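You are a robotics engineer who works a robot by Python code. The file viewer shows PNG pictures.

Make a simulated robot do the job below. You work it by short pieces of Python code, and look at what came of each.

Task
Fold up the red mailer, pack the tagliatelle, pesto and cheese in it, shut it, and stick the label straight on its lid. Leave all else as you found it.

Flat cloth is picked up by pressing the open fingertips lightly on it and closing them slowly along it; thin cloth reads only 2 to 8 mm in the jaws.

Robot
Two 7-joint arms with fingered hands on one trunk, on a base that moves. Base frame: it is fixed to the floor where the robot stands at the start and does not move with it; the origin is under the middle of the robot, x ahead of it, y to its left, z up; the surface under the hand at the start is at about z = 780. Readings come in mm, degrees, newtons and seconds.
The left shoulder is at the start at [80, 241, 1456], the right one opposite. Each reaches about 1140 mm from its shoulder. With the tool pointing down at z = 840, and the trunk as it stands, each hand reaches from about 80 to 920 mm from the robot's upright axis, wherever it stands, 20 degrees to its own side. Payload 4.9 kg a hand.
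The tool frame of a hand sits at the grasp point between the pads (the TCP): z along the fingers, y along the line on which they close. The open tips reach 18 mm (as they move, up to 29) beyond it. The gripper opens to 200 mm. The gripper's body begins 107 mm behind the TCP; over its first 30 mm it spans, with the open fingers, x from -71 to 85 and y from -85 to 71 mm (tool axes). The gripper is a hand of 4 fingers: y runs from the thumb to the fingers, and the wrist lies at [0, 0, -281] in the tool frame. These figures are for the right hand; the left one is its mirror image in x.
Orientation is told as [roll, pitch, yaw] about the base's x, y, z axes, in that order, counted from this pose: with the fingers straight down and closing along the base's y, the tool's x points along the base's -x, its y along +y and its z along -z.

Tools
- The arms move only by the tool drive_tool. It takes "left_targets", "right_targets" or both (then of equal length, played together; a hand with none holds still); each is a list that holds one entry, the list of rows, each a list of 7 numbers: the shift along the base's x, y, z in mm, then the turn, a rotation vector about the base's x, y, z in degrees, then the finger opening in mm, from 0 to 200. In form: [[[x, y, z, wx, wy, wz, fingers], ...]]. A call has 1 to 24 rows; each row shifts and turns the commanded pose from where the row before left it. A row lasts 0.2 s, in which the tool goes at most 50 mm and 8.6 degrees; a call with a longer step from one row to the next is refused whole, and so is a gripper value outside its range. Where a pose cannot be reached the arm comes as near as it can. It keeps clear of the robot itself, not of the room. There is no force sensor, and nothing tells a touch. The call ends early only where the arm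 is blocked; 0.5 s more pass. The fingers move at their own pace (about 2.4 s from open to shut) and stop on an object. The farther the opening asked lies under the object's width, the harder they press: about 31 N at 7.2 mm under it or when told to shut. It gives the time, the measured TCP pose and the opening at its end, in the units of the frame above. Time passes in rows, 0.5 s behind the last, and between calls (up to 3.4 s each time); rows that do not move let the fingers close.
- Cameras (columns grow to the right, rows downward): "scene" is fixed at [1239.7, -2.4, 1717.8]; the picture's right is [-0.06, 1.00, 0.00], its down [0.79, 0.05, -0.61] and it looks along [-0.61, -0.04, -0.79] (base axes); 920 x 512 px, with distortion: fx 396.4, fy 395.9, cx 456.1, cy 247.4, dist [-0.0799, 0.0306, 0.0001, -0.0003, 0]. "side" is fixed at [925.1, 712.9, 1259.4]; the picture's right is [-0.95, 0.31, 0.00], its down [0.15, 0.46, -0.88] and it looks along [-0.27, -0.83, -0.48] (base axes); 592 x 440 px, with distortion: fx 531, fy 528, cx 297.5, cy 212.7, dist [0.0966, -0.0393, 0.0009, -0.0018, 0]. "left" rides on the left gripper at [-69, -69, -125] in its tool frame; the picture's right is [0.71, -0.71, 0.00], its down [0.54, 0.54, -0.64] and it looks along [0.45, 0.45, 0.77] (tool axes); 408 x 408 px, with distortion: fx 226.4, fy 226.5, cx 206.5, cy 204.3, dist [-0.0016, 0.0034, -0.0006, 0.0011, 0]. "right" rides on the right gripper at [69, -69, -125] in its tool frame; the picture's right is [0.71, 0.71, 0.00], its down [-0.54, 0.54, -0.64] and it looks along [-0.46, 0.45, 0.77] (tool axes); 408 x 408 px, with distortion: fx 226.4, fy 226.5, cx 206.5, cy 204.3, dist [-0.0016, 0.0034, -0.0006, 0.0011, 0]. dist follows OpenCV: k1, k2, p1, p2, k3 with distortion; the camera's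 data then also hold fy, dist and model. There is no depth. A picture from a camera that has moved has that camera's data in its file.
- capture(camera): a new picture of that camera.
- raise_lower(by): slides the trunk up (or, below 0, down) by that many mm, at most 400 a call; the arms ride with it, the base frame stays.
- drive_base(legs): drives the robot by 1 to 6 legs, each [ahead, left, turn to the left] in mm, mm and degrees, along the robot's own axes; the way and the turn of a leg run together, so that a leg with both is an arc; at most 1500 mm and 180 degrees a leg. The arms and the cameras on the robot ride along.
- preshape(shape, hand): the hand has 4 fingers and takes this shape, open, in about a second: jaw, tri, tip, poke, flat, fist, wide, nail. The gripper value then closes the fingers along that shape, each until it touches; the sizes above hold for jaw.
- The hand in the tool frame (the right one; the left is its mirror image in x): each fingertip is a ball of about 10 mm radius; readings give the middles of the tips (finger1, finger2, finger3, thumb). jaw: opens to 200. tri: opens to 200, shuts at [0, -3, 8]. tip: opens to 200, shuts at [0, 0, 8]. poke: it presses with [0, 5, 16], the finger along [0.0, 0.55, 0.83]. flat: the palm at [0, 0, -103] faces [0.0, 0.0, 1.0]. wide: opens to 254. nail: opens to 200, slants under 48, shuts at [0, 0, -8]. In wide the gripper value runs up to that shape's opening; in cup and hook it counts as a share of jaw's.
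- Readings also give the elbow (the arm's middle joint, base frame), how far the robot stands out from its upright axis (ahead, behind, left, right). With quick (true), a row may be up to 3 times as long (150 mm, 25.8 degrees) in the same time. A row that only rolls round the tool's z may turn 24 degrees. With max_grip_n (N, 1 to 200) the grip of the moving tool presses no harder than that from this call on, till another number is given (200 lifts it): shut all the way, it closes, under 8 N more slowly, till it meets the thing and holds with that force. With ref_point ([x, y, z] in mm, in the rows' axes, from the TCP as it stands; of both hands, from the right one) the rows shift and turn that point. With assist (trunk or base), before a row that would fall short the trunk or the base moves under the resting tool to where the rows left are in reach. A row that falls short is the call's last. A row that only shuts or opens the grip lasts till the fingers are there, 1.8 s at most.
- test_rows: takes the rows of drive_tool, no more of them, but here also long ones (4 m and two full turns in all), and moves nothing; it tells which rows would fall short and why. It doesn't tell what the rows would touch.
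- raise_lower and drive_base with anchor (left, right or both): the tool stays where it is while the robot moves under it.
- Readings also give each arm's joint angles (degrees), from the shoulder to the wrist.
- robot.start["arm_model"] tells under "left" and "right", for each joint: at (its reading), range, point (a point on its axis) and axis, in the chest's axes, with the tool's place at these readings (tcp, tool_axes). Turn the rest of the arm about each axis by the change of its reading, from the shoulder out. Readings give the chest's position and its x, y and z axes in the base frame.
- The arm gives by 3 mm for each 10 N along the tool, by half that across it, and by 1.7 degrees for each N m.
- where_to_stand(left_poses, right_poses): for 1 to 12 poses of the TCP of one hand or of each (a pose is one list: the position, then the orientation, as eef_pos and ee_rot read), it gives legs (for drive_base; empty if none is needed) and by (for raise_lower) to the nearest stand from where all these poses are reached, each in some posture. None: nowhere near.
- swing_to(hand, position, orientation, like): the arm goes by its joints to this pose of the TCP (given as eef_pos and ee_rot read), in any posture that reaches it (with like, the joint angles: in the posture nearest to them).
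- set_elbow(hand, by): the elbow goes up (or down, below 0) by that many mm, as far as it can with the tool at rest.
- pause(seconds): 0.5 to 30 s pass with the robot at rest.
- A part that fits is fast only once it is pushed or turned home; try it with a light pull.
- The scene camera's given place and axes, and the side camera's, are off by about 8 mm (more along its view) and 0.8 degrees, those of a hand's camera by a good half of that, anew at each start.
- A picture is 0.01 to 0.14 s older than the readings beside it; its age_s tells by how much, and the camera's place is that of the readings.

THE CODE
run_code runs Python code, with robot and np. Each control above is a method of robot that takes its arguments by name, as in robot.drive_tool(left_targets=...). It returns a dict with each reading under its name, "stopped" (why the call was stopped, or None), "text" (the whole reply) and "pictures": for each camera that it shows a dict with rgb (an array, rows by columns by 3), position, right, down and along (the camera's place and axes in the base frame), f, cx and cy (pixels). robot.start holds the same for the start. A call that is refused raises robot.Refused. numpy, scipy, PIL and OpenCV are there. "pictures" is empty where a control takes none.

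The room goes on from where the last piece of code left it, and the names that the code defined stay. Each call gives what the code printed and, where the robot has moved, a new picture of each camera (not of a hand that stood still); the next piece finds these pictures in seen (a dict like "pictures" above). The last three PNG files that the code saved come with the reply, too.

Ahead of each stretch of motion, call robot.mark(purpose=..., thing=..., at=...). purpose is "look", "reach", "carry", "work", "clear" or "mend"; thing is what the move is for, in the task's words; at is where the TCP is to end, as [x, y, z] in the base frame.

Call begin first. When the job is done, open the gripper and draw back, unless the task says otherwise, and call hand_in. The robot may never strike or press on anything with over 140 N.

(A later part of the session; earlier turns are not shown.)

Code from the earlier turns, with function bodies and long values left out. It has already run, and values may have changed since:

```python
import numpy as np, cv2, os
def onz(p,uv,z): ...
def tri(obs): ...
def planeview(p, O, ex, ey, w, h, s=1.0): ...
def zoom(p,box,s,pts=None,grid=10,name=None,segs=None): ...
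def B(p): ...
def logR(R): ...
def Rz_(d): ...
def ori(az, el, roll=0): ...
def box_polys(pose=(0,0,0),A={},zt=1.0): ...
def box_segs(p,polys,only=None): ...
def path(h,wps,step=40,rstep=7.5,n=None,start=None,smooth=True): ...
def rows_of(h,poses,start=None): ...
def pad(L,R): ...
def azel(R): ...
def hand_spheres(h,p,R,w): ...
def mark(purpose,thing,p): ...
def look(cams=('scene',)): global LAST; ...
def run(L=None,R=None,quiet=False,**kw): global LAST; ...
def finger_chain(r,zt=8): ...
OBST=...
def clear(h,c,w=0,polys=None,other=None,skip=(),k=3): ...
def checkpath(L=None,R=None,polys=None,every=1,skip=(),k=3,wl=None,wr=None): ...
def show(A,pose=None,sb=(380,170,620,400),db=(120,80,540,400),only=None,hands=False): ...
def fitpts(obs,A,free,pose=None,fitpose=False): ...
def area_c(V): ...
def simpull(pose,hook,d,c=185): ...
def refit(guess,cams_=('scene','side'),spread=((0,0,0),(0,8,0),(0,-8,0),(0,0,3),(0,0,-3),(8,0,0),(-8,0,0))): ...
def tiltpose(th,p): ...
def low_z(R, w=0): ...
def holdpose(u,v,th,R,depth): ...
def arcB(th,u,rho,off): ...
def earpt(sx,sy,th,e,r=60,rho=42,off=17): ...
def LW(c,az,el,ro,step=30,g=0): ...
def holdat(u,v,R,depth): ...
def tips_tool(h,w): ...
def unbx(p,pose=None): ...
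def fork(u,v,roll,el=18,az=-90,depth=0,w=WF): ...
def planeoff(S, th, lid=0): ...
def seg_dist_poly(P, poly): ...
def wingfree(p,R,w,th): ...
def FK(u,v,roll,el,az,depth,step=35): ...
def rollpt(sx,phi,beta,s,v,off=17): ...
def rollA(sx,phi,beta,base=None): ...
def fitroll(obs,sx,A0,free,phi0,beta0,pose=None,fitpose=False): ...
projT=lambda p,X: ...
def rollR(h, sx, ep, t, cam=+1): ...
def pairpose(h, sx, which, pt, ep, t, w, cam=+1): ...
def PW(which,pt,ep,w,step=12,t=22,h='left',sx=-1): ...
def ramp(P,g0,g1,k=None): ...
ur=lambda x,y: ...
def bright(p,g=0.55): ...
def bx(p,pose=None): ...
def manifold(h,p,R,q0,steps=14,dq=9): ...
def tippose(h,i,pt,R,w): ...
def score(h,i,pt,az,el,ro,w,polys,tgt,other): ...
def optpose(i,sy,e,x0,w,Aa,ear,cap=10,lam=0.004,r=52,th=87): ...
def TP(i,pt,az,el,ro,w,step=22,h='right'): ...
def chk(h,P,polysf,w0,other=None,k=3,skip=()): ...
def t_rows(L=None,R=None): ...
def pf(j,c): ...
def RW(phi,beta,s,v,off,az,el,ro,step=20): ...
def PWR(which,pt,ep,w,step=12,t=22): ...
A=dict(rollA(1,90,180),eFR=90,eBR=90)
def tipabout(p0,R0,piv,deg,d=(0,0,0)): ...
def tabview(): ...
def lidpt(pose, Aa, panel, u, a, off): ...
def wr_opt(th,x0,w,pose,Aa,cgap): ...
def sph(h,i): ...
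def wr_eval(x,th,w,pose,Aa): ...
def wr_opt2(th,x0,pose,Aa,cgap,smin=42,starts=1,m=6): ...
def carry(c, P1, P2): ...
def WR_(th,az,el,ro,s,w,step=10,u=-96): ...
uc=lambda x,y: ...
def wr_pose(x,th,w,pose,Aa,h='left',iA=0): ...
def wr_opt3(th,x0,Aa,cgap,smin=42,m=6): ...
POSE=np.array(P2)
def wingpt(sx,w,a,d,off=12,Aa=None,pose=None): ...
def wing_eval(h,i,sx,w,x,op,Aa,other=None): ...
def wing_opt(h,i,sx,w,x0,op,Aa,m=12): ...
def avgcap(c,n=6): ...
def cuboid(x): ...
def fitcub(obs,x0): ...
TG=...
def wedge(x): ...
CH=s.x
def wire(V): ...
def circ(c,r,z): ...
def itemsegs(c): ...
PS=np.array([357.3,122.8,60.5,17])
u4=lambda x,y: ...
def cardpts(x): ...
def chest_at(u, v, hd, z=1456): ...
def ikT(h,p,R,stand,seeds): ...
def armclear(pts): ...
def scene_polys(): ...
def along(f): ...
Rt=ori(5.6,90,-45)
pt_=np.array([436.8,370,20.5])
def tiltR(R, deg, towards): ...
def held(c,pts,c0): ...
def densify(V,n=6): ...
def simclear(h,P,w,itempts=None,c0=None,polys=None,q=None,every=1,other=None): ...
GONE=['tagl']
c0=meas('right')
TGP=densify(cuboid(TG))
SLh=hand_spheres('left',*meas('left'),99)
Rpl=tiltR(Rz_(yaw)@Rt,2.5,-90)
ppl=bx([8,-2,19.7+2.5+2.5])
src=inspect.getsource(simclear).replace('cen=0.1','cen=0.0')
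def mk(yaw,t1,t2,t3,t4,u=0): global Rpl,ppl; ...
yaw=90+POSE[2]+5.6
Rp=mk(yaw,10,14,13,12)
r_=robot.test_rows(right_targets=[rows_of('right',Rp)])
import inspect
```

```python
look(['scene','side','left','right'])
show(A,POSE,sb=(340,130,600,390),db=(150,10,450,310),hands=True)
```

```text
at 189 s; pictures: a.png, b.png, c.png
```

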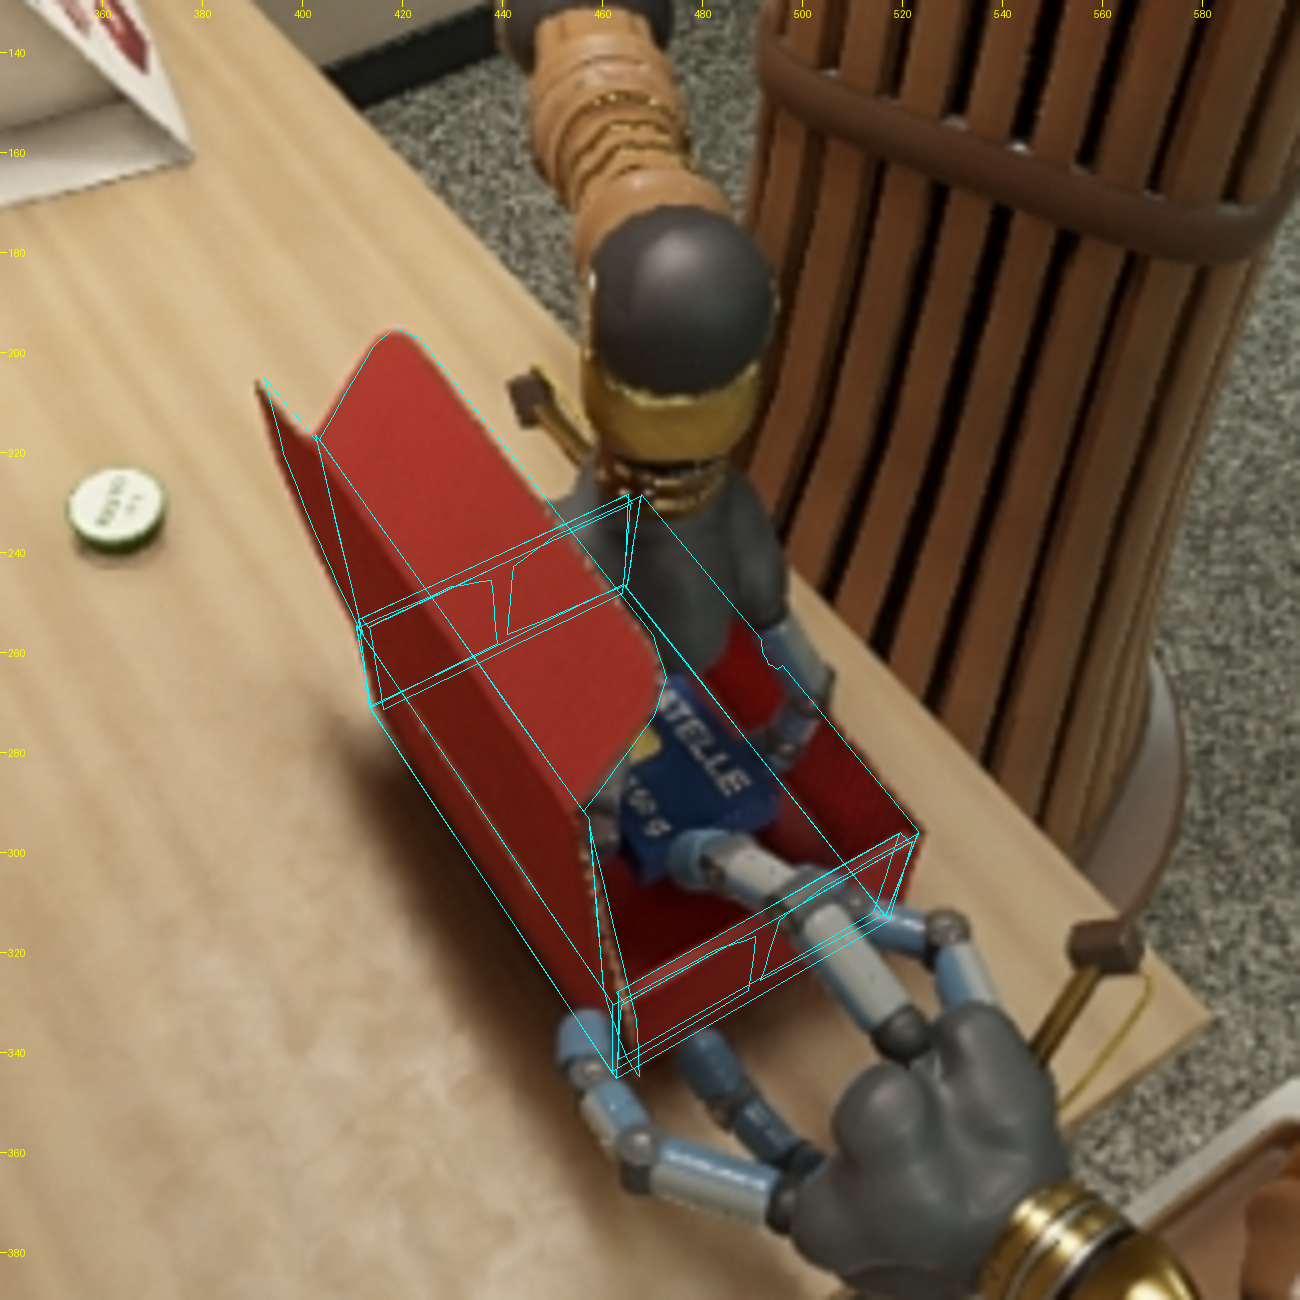

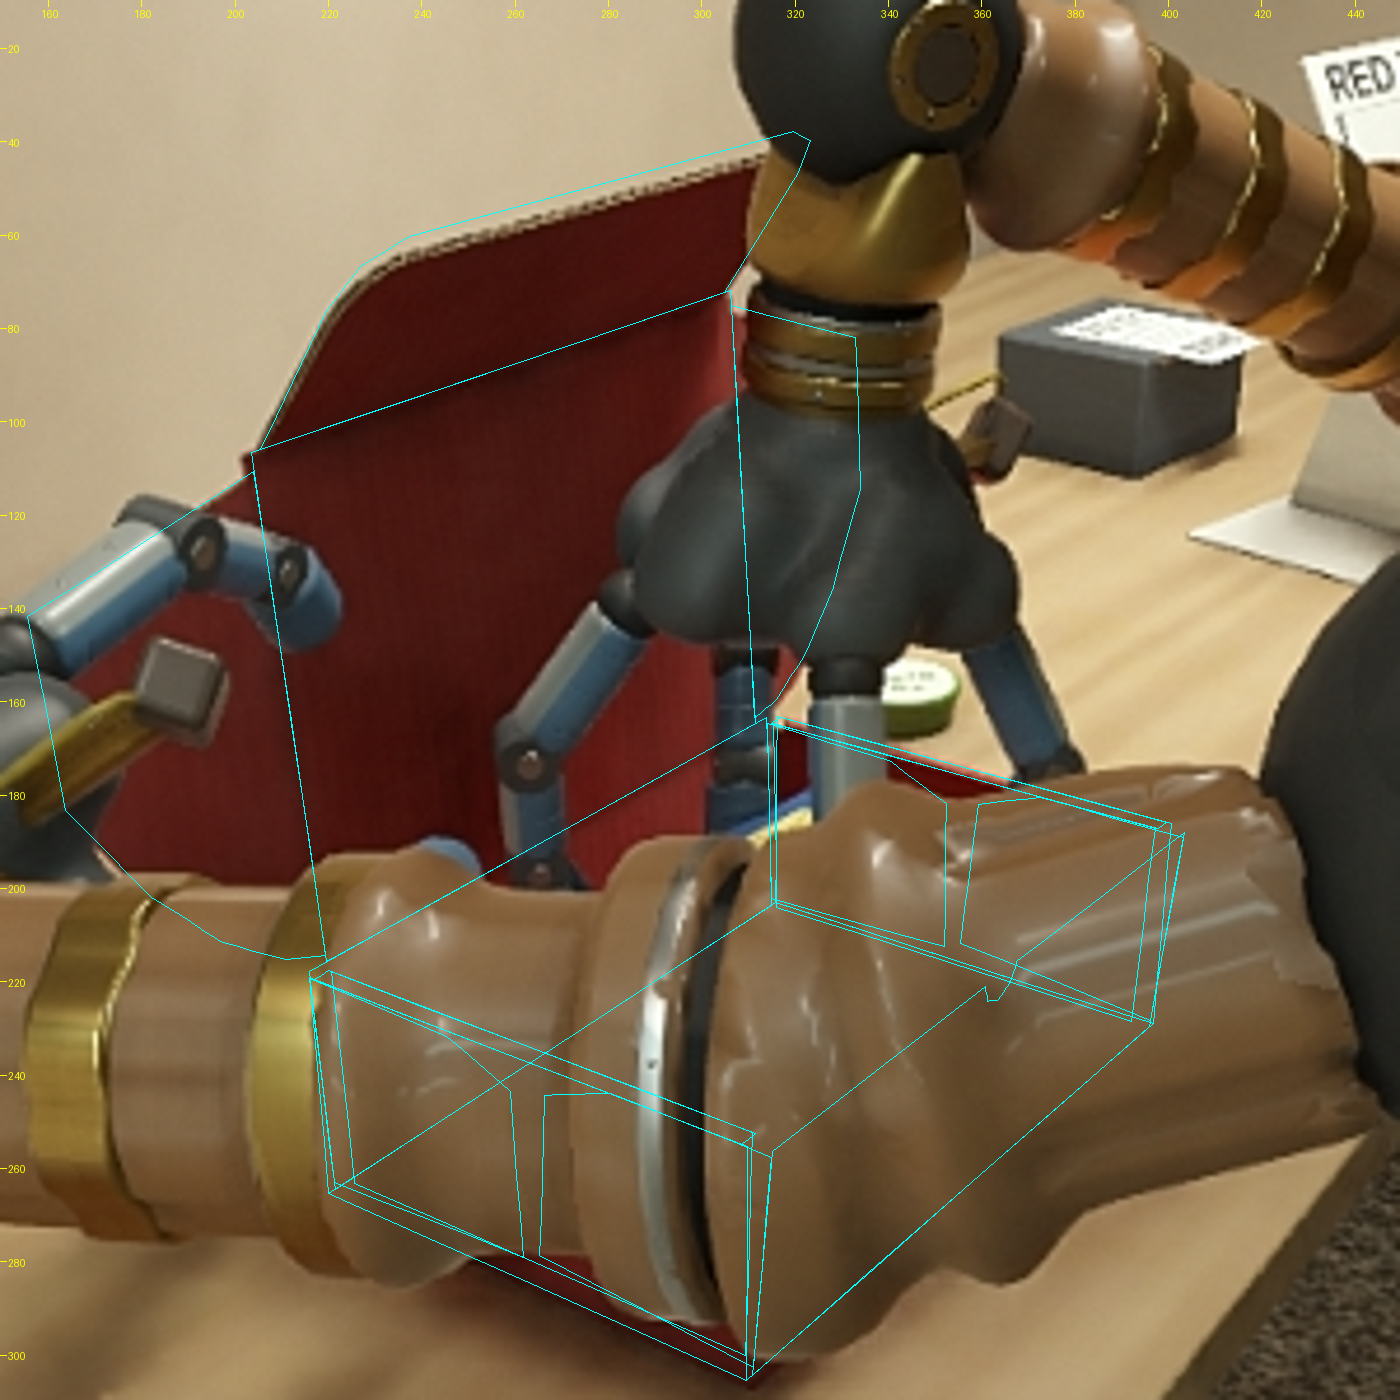

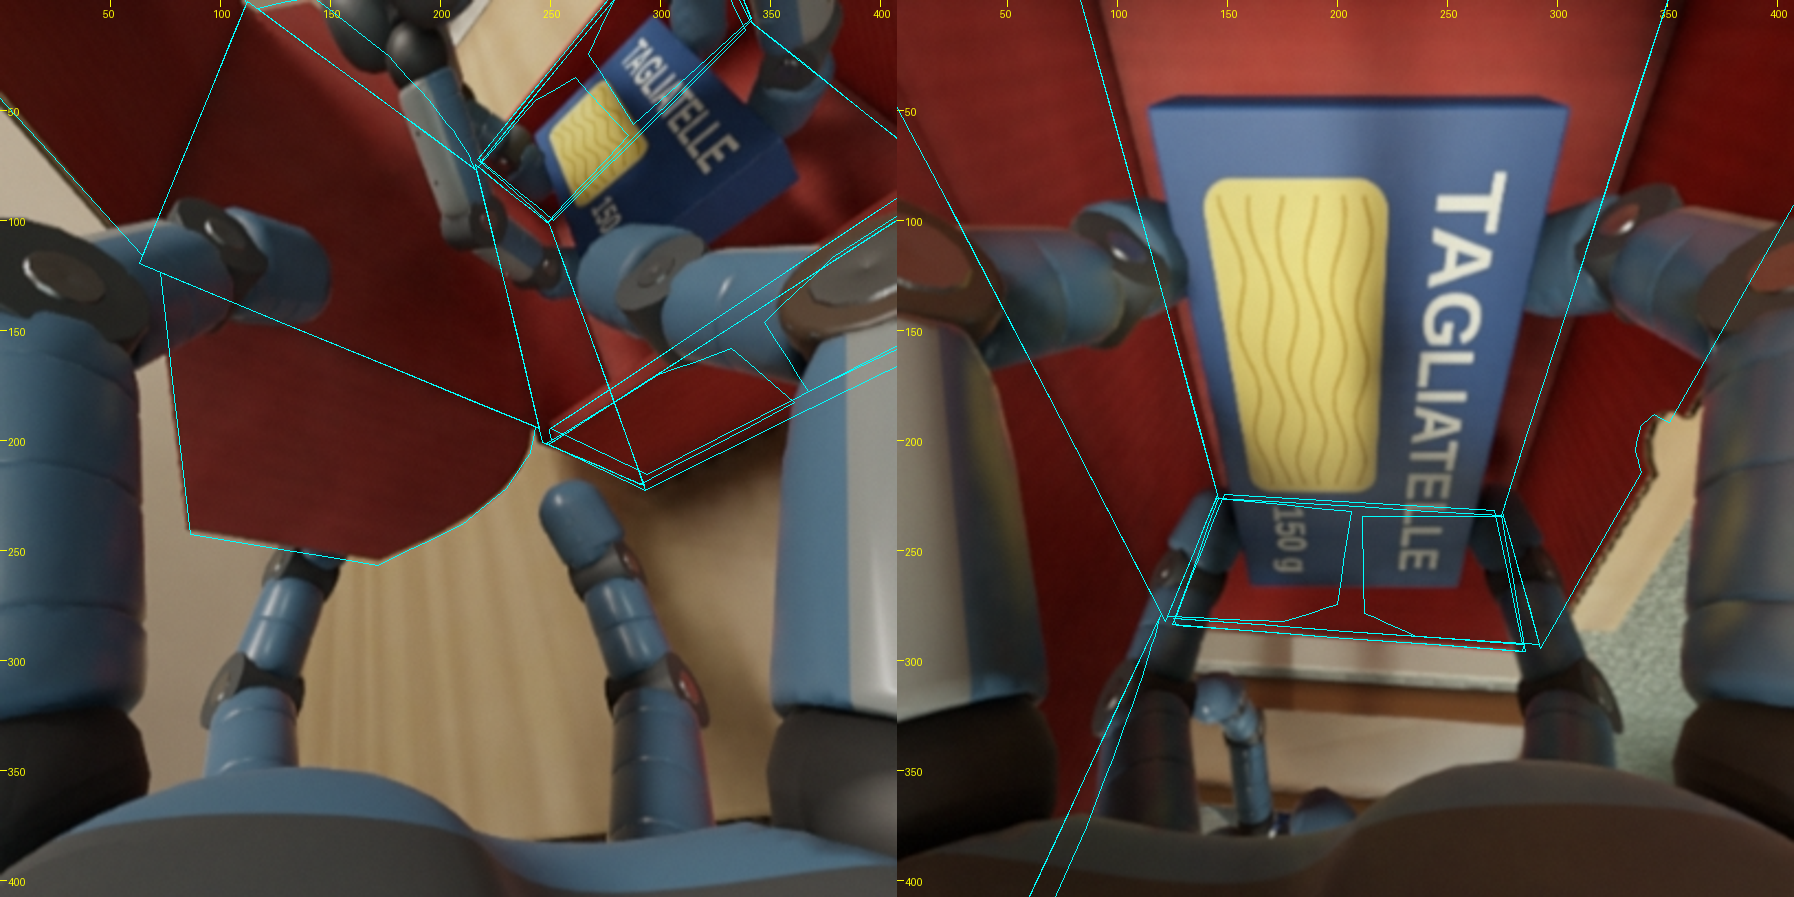

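```python
print(GONE, OBST, PS, CH, TG)
print([ (np.round(c[0]).tolist(), azel(c[1]).tolist()) for c in Rp])
import dis
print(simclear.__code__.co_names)
ch=finger_chain(60/2+10); print(np.array(ch)); print(np.array(finger_chain(132/2+10)))
Dn=path('right',[(Rp[-1][0],Rp[-1][1],100,22),(ppl+[0,0,6],Rpl,100,16),(ppl+[0,0,-0.5],Rpl,100,6)])
print([c[0].round(1).tolist() for c in Dn])
c_rel=(Dn[-1][0],Rpl,132)
Rps=Rt
pps=np.array([PS[0],PS[1],20.5])
Up=path('right',[(ppl+[0,0,28],Rpl,132,28),(bx([2,-4,90]),tiltR(Rt,7,-90),110,40),(bx([30,-12,138]),tiltR(Rt,11,-90),86,44),((215,-40,140),tiltR(Rt,11,-90),86,48),((335,40,112),tiltR(Rt,4,-90),86,48),(pps+[0,-6,60],Rt,86,40)],start=c_rel)
simclear('right',Dn,115)
print()
simclear('right',Up,132)
```

```text
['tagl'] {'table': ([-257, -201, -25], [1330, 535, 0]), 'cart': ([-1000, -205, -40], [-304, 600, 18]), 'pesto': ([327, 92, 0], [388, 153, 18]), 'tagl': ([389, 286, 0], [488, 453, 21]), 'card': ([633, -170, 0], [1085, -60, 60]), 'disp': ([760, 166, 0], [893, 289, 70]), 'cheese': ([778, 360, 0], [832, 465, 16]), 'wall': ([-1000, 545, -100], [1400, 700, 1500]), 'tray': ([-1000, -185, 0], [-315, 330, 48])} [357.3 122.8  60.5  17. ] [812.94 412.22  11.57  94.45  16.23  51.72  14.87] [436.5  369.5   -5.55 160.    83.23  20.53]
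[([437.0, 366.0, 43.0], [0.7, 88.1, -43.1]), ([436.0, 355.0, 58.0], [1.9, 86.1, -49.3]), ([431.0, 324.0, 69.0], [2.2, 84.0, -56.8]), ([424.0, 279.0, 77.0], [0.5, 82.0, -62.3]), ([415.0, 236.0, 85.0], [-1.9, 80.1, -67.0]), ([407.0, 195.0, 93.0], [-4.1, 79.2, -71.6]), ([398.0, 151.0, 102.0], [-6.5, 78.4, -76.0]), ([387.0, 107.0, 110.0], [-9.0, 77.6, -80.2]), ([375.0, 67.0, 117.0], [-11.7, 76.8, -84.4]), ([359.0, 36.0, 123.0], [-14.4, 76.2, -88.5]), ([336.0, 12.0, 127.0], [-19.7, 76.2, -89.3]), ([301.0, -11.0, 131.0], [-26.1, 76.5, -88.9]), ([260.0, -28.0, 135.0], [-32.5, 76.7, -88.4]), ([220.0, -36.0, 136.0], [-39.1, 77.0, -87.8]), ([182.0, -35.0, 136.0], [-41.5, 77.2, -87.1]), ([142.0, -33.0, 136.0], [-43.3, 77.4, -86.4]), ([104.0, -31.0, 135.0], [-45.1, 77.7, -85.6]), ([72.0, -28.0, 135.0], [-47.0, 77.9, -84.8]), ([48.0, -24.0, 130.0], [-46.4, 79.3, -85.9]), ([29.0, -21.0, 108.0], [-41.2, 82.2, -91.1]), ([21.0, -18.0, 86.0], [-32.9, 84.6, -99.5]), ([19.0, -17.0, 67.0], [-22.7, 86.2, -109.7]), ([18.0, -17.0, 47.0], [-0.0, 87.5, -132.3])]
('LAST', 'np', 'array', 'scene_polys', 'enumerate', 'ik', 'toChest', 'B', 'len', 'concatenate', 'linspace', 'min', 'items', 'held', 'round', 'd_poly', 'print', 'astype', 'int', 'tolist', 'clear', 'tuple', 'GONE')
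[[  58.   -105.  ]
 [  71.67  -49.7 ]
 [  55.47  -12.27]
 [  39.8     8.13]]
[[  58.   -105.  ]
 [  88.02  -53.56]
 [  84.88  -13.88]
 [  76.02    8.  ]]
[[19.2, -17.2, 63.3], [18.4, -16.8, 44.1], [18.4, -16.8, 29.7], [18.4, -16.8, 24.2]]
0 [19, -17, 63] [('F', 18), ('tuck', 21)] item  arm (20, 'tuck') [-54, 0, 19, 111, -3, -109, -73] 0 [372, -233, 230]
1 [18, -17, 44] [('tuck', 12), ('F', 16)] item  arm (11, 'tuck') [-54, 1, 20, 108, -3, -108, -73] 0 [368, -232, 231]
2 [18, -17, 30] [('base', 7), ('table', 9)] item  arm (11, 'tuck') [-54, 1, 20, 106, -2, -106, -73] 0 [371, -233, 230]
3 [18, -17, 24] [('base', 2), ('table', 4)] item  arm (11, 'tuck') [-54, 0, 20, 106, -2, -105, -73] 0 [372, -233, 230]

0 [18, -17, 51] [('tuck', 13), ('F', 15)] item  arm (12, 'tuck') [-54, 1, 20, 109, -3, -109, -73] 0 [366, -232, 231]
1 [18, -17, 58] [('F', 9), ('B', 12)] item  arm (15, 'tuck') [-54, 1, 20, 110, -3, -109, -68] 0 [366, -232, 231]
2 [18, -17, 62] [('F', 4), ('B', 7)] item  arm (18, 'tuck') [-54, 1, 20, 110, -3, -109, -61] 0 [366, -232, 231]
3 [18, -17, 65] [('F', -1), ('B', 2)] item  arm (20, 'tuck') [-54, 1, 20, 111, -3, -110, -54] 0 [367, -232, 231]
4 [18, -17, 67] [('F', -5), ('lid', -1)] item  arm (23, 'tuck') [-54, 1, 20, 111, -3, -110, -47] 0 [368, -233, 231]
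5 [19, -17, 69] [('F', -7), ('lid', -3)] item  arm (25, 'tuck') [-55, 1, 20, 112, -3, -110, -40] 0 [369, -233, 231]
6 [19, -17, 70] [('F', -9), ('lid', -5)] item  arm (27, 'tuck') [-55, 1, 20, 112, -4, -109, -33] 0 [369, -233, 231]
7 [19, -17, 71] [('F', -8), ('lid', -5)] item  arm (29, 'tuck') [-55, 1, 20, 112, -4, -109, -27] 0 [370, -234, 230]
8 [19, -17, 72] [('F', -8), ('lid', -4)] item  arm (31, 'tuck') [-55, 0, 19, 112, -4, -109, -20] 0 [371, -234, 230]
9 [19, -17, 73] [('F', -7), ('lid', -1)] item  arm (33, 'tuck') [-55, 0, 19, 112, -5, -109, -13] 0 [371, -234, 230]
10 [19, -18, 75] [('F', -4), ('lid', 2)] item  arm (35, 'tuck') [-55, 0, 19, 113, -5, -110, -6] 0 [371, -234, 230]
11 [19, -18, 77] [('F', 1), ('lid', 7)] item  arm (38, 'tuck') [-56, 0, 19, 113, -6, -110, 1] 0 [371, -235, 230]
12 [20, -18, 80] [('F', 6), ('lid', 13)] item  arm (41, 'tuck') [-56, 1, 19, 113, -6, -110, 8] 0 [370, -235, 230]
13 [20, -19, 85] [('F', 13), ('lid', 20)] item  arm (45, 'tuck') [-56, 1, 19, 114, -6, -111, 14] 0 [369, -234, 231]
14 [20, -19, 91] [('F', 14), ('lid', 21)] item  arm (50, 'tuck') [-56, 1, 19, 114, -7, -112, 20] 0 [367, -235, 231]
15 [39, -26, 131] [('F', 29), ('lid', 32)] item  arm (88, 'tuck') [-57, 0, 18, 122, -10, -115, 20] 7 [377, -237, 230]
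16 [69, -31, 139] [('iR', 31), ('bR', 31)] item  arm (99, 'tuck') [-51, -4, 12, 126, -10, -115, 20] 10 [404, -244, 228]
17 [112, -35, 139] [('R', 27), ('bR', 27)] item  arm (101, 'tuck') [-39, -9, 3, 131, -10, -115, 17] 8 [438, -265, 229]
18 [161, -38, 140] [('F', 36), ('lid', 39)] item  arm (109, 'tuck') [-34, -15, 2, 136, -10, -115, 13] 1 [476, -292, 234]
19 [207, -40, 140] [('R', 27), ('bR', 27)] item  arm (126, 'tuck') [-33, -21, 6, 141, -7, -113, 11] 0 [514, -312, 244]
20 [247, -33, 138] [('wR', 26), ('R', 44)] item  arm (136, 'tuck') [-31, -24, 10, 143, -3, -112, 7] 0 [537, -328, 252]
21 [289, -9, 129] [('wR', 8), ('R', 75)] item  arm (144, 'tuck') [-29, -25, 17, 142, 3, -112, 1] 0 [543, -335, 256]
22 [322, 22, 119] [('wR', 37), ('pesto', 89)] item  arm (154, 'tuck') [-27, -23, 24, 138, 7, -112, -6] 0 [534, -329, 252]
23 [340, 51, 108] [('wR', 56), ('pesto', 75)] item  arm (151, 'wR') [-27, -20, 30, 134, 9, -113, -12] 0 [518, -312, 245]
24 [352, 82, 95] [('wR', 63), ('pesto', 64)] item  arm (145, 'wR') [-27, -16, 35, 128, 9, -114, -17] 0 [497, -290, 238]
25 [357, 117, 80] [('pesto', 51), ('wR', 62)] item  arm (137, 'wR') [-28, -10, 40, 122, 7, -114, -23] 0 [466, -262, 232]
at 189 s; pictures: none, as the robot has not moved
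```

```python
Rb=ori(0,90,-132.3); print(np.degrees(logR(Rpl@Rb.T)))
Rps=ori(0,90,-105)
Up=path('right',[(ppl+[0,0,28],Rpl,132,28),(bx([2,-4,90]),tiltR(Rb,6,-90),110,40),(bx([30,-12,138]),tiltR(Rb,11,-90),86,44),((225,-44,140),tiltR(Rb,11,-90),86,48),((345,30,112),tiltR(Rps,5,-90),86,48),(pps+[0,-4,55],Rps,86,40)],start=c_rel)
simclear('right',Up,132)
```

```text
[ 2.5  -0.    0.05]
0 [18, -17, 48] [('tuck', 13), ('F', 14)] item  arm (12, 'tuck') [-54, 1, 20, 108, -3, -108, -73] 0 [367, -232, 231]
1 [20, -18, 82] [('F', 16), ('lid', 22)] item  arm (37, 'tuck') [-55, 1, 19, 113, -5, -111, -73] 0 [365, -233, 231]
2 [31, -23, 121] [('F', 27), ('lid', 31)] item  arm (75, 'tuck') [-56, 1, 18, 119, -9, -115, -73] 3 [370, -235, 230]
3 [56, -30, 138] [('F', 34), ('iR', 37)] item  arm (98, 'tuck') [-53, -2, 14, 125, -10, -115, -73] 10 [393, -241, 229]
4 [93, -35, 139] [('bR', 25), ('R', 25)] item  arm (101, 'tuck') [-43, -7, 6, 129, -10, -115, -75] 9 [424, -256, 228]
5 [140, -39, 140] [('F', 33), ('wR', 41)] item  arm (106, 'tuck') [-33, -13, -1, 135, -11, -115, -78] 4 [459, -285, 232]
6 [187, -43, 140] [('bR', 27), ('iR', 27)] item  arm (121, 'tuck') [-32, -18, 2, 139, -9, -114, -81] 0 [498, -308, 240]
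7 [227, -44, 140] [('bR', 33), ('R', 33)] item  arm (138, 'tuck') [-32, -23, 6, 142, -7, -112, -83] 0 [531, -326, 250]
8 [262, -37, 138] [('wR', 25), ('bR', 53)] item  arm (147, 'tuck') [-29, -26, 9, 144, -3, -112, -81] 0 [544, -343, 257]
9 [296, -21, 131] [('wR', 26), ('bR', 76)] item  arm (156, 'tuck') [-25, -27, 13, 143, 1, -111, -80] 0 [547, -355, 261]
10 [325, 1, 123] [('wR', 58), ('R', 95)] item  arm (164, 'tuck') [-21, -26, 18, 141, 4, -110, -80] 0 [537, -357, 259]
11 [343, 25, 114] [('wR', 68), ('pesto', 84)] item  arm (165, 'wR') [-18, -24, 21, 138, 7, -111, -79] 0 [521, -348, 252]
12 [350, 50, 104] [('wR', 49), ('pesto', 72)] item  arm (154, 'wR') [-18, -20, 25, 134, 8, -112, -81] 0 [504, -326, 244]
13 [355, 82, 91] [('wR', 41), ('pesto', 57)] item  arm (144, 'wR') [-19, -15, 29, 128, 7, -113, -86] 0 [482, -298, 236]
14 [357, 119, 76] [('pesto', 53), ('wR', 55)] item  arm (133, 'wR') [-20, -9, 33, 121, 6, -113, -90] 0 [453, -265, 230]
at 189 s; pictures: none, as the robot has not moved
```

```python
Rps=ori(0,90,-110)
Up=path('right',[(ppl+[0,0,26],Rpl,132,26),(Rp[-3][0],Rp[-3][1],112,40),(Rp[-5][0]+[0,0,2],Rp[-5][1],86,44),(Rp[-7][0],Rp[-7][1],86,48),((228,-44,138),Rp[-10][1],86,48),((345,30,112),tiltR(Rps,6,-75),86,48),(pps+[0,-4,55],tiltR(Rps,1,-90),86,44)],start=c_rel)
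simclear('right',Up,132)
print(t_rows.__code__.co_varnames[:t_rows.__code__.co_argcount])
try: print(t_rows(R=Dn+[c_rel]+Up))
except Exception as e: print(e)
```

```text
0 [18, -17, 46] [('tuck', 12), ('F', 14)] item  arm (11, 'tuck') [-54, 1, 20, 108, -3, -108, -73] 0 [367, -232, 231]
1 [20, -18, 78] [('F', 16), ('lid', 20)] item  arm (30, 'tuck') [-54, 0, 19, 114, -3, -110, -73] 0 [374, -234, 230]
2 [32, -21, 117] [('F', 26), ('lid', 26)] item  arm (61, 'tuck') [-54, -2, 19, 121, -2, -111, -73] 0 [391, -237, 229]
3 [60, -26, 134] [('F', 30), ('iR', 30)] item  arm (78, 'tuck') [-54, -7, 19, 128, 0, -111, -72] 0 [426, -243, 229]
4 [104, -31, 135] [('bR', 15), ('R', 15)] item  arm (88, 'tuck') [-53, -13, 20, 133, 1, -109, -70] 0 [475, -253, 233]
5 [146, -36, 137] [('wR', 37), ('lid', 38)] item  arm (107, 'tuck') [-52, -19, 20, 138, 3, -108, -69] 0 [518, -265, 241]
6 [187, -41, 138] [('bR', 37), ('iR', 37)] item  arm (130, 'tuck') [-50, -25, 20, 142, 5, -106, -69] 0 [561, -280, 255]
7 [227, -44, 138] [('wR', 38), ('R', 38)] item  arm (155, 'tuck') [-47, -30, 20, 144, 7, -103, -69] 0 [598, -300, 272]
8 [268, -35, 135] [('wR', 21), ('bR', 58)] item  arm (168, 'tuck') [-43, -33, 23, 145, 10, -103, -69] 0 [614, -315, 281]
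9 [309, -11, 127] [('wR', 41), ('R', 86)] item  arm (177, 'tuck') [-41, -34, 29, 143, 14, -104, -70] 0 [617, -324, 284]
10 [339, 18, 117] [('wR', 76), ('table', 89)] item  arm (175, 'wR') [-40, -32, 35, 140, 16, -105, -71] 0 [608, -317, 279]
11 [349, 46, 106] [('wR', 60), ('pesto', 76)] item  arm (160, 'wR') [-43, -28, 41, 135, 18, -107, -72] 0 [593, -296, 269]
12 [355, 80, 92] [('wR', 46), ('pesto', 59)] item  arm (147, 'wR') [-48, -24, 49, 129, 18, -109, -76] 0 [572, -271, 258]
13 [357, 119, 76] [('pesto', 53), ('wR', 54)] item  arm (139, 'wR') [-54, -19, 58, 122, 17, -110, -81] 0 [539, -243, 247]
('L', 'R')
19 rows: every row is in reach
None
at 189 s; pictures: scene, side
```

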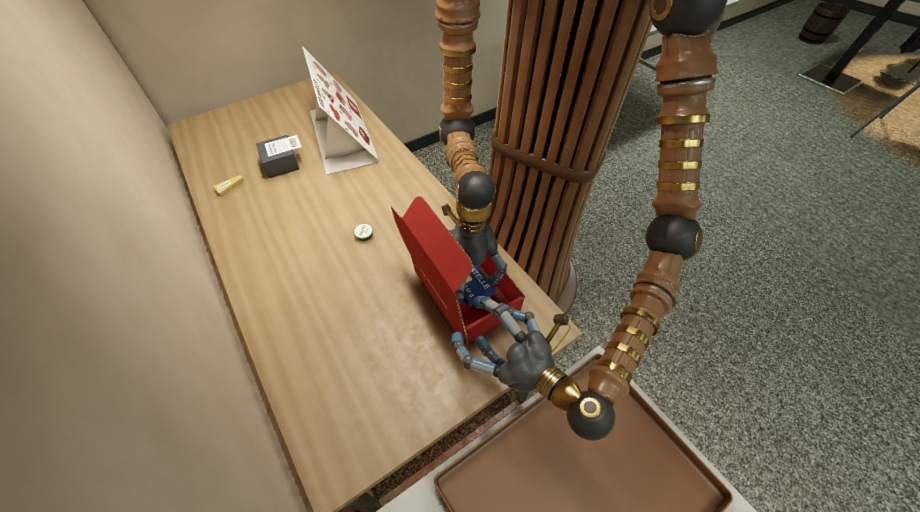

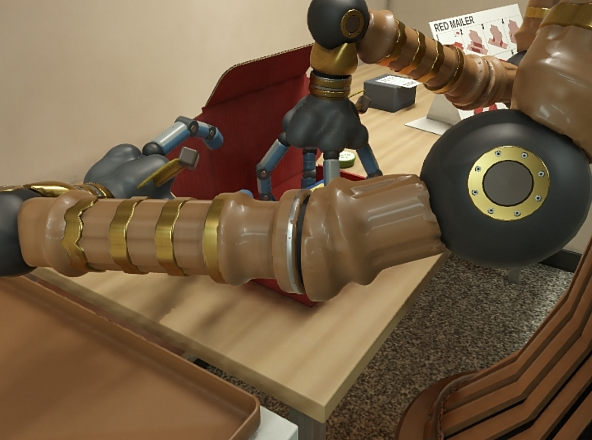

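```python
mark('carry','tagliatelle',ppl)
run(R=Dn)
mark('clear','tagliatelle',ppl)
run(R=[c_rel])
look(['scene','left','right'])
show(A,POSE,sb=(360,150,560,370),db=(150,10,450,310),hands=True)
```

```text
left pos [-149.6   58.5  164.7] err [ 0.9 -0.6  0.2] roterr [0.1 0.2 0.2] azelroll [ 84.1  14.4 -83.5] w 98.6 q [47.6, 33.4, -61.6, 65.9, 103.1, -101.4, -15.7] elbow [-265. -346.  313.]
   tips [[-125.7, 53.8, 220.0], [-146.6, 118.5, 169.2], [-156.9, 64.4, 105.0], [-137.5, -0.3, 156.5]]
right pos [ 15.9 -15.3  24.2] err [-2.5  1.5  0. ] roterr [-0.  -0.2  0.4] azelroll [   3.9   87.5 -136.6] w 114.9 q [-53.4, 0.3, 18.6, 106.1, -2.5, -105.0, -73.2] elbow [ 374. -234.  230.]
   tips [[58.7, -64.3, 14.1], [-29.4, -60.4, 14.9], [-27.8, 36.1, 18.1], [66.8, 31.9, 18.6]]
t 190.7 stopped None chest z 1456.7 {"right joints allow a turn about the tool's z of": [240.0, -90.0]}
left pos [-149.6   58.4  164.7] err [ 0.9 -0.7  0.2] roterr [0.1 0.2 0.2] azelroll [ 84.1  14.4 -83.5] w 98.6 q [47.6, 33.4, -61.6, 65.9, 103.1, -101.4, -15.7] elbow [-265. -346.  313.]
   tips [[-125.8, 53.7, 220.0], [-146.7, 118.4, 169.2], [-157.0, 64.4, 105.0], [-137.6, -0.4, 156.5]]
right pos [ 15.8 -14.4  25.3] err [-2.6  2.3  1.1] roterr [-0.2  0.   0.4] azelroll [  -1.4   87.7 -131.4] w 133.2 q [-53.4, 0.4, 18.7, 106.2, -2.3, -105.1, -73.1] elbow [ 373. -232.  232.]
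   tips [[69.8, -69.7, 15.6], [-40.0, -66.0, 15.8], [-36.1, 42.2, 19.1], [71.2, 37.3, 19.3]]
t 192.2 stopped None chest z 1456.7 {"right joints allow a turn about the tool's z of": [240.0, -90.0]}
at 192 s; pictures: scene, right, side, a.png, b.png, c.png
```

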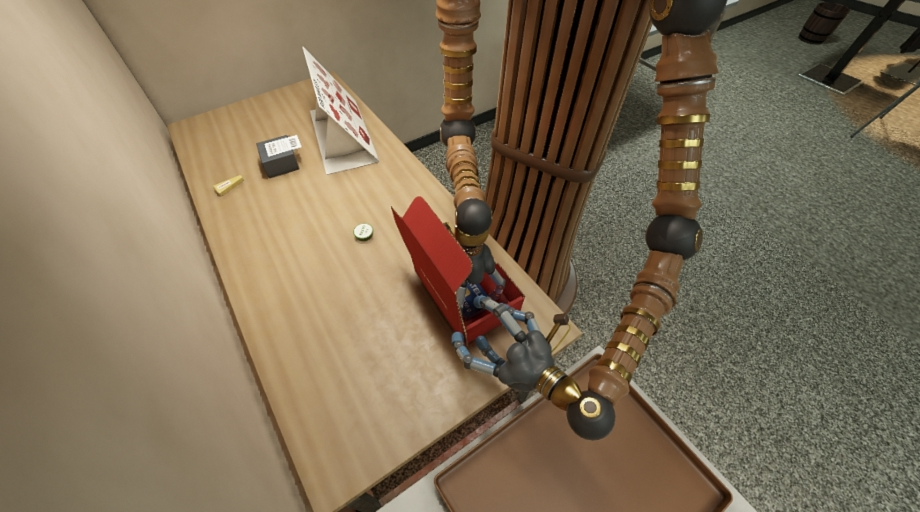

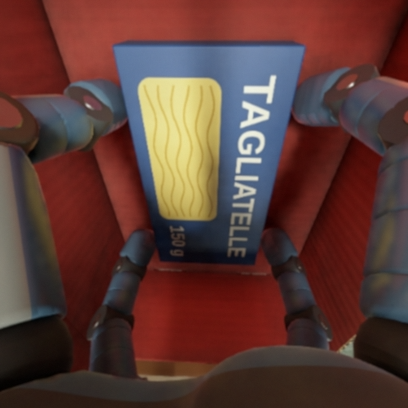

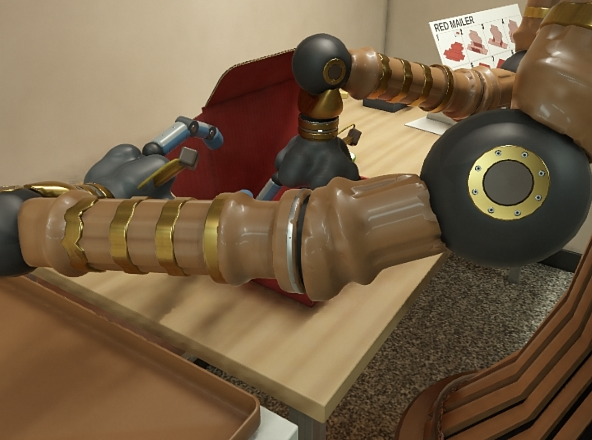

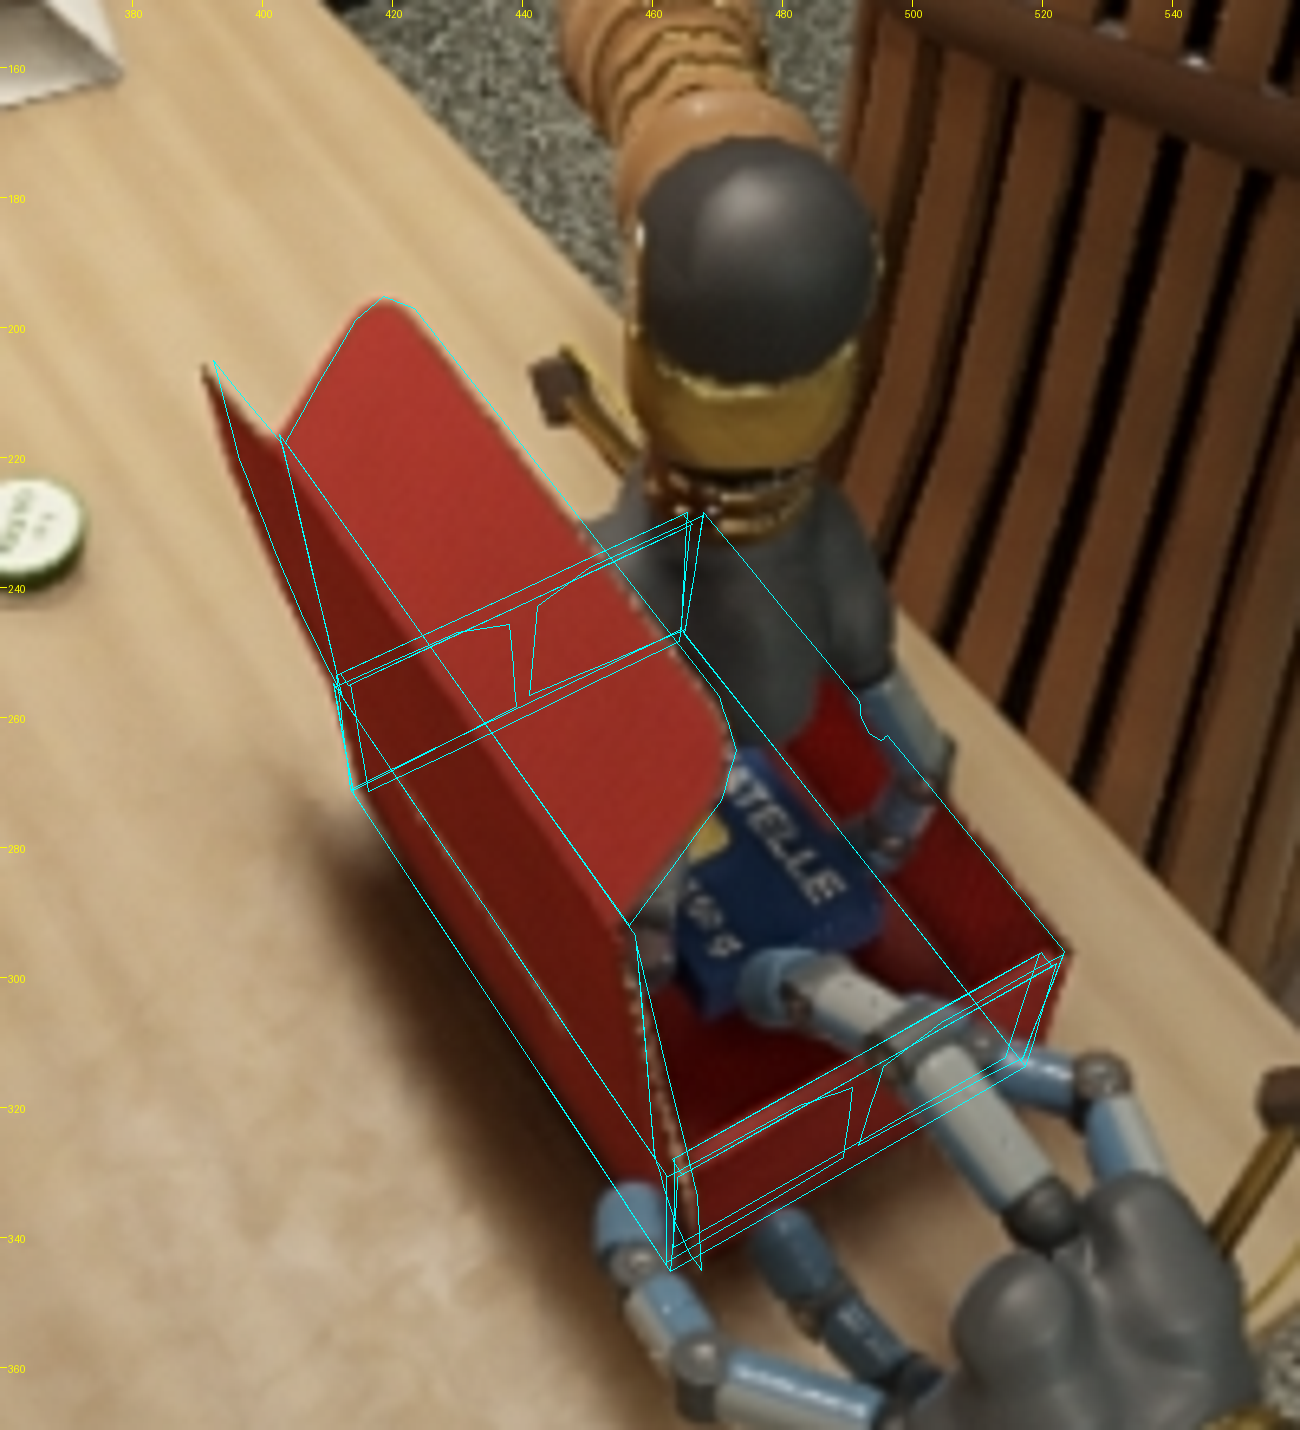

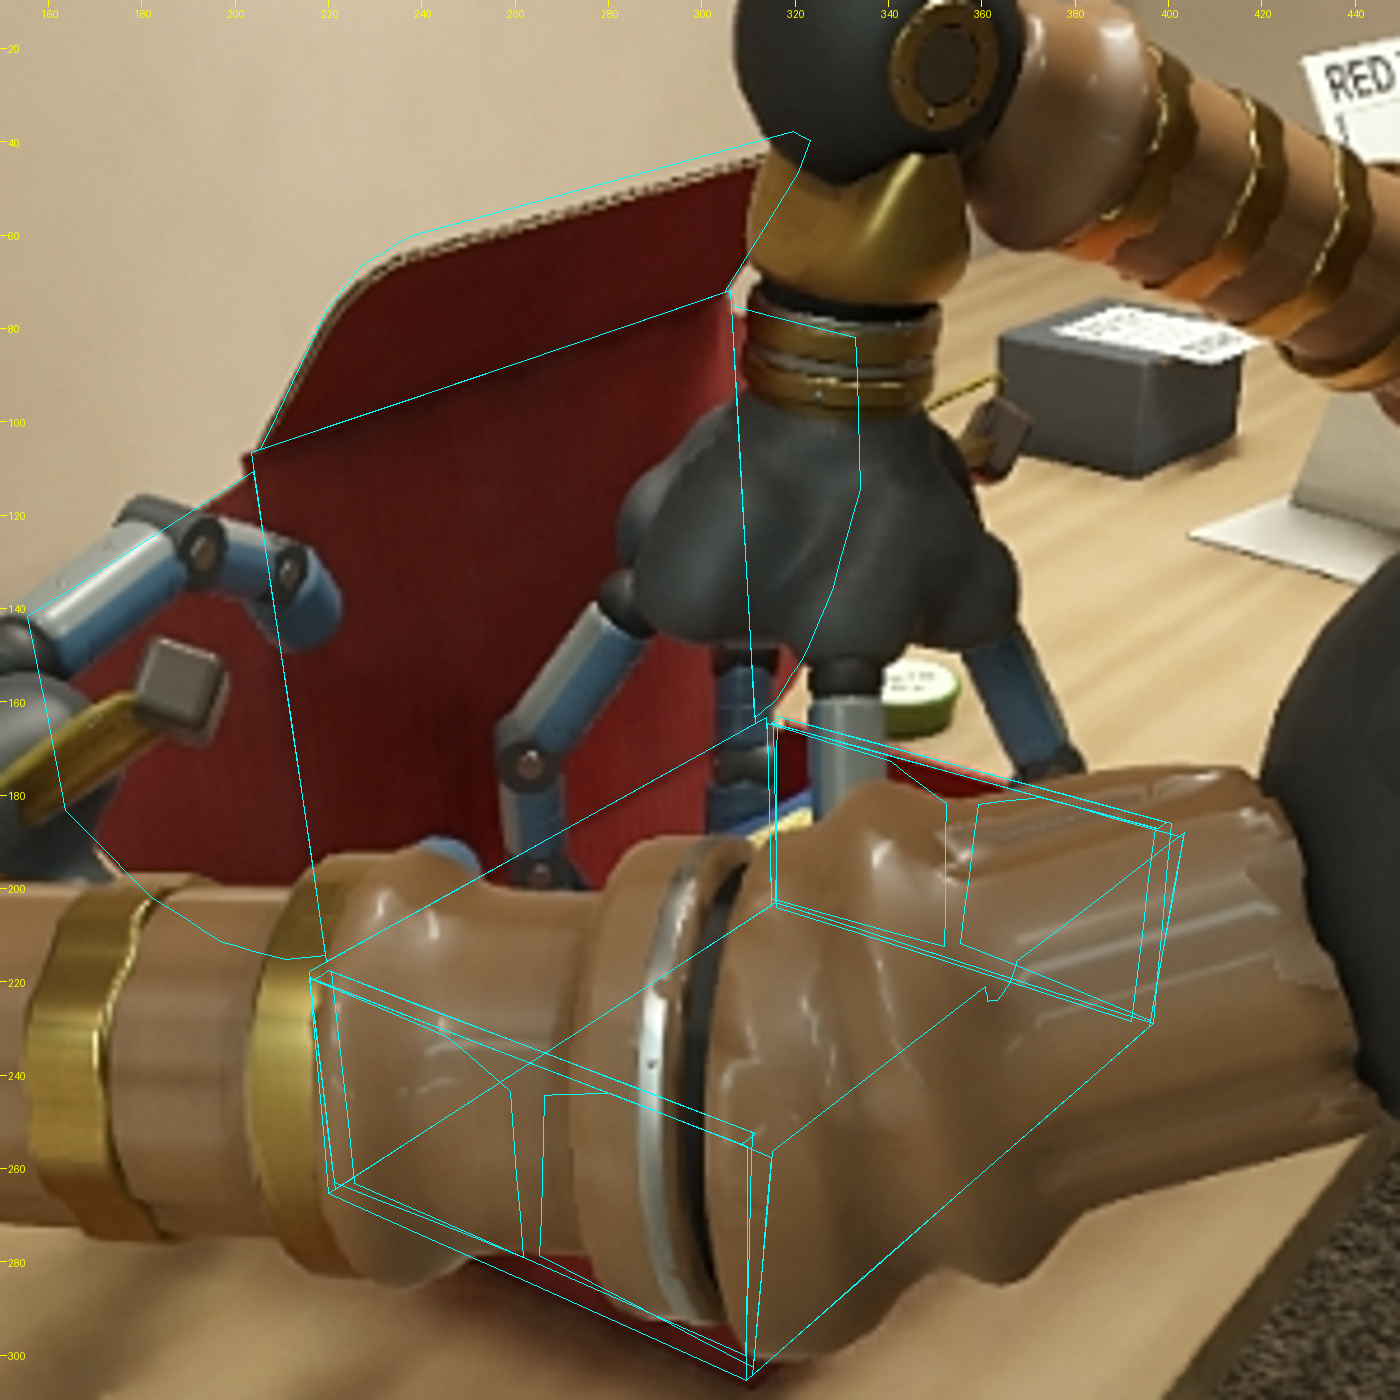

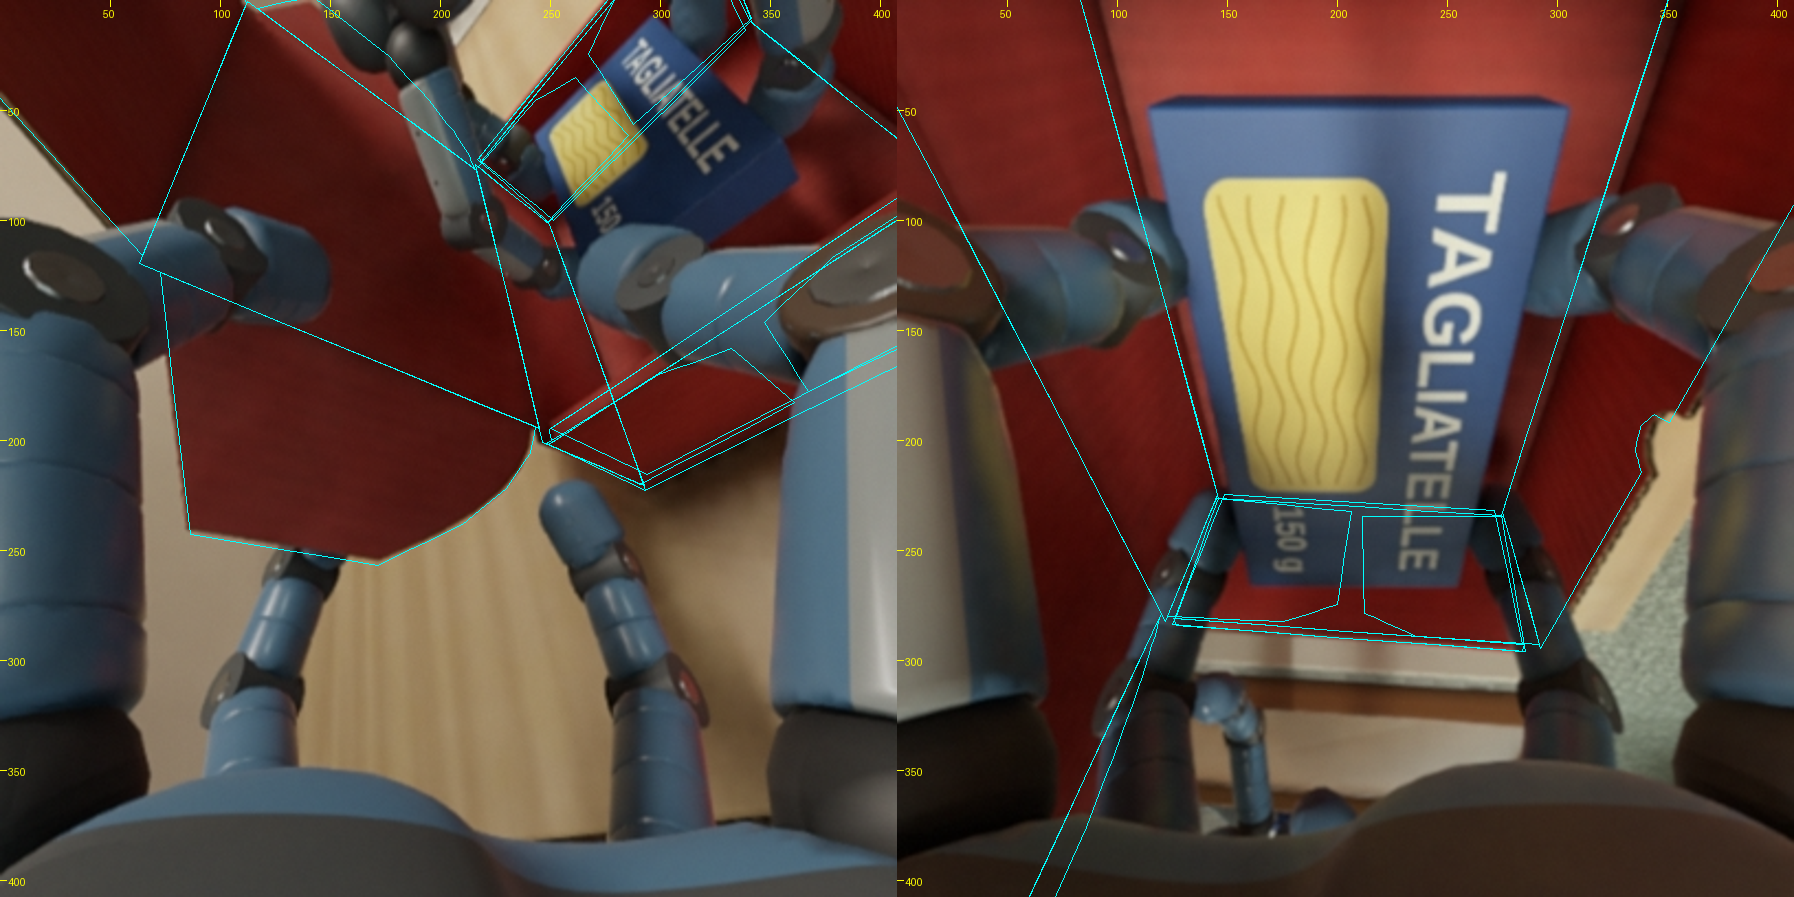

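```python
C=look(['scene','right'])
pr=C['right']
tg=B(onz(pr,np.array([[113,45],[305,46],[254,262],[159,260]],float),780+23.5)); print(tg.round(1), [unbx(x).round(1) for x in tg])
Up=path('right',[(ppl+[0,0,26],Rpl,132,26),(Rp[-3][0],Rp[-3][1],112,40),(Rp[-5][0]+[0,0,4],Rp[-5][1],86,44),(Rp[-7][0]+[0,0,4],Rp[-7][1],86,48),((228,-44,139),Rp[-10][1],86,48),((345,30,112),tiltR(Rps,6,-75),86,48),(pps+[0,-4,55],tiltR(Rps,1,-90),86,44)])
mark('reach','pesto',pps)
run(R=Up)
C=look(['scene','side','right'])
c=C['right']
zoom(c,(0,0,408,408),2.5,segs=[projT(c,circ(PS,PS[2]/2,PS[3])),projT(c,circ(PS,27,0))],name='a.png',grid=20)
zoom(C['scene'],(340,150,560,370),5,segs=box_segs(C['scene'],box_polys(POSE,A)[0],None),name='b.png',grid=20)
```

```text
[[ 99.1  23.4  23.5]
 [ 95.3 -59.8  23.5]
 [-58.6 -52.1  23.5]
 [-57.1  31.3  23.5]] [array([78.8, 41.8, 23.5]), array([ 78.8, -41.4,  23.5]), array([-75.3, -40.9,  23.5]), array([-77.7,  42.5,  23.5])]
left pos [-147.7   58.7  164.6] err [ 2.8 -0.5  0.1] roterr [0.1 0.2 0.1] azelroll [ 84.2  14.5 -83.6] w 98.6 q [47.6, 33.5, -61.5, 65.9, 103.2, -101.4, -15.6] elbow [-265. -346.  313.]
   tips [[-123.8, 53.9, 219.9], [-144.6, 118.6, 169.1], [-155.0, 64.6, 104.9], [-135.7, -0.2, 156.4]]
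right pos [353.9 119.6  73.7] err [-3.4  0.8 -1.8] roterr [0.3 0.3 0.1] azelroll [-11.3  88.7 -98.7] w 86.1 q [-47.4, -16.7, 53.7, 122.4, 14.1, -110.3, -84.4] elbow [ 521. -251.  241.]
   tips [[371.7, 70.4, 64.7], [304.5, 102.0, 65.9], [335.2, 169.3, 67.2], [402.2, 137.7, 65.8]]
t 196.2 stopped None chest z 1454.8 {"right joints allow a turn about the tool's z of": [270.0, -130.0]}
at 196 s; pictures: scene, right, side, a.png, b.png
```

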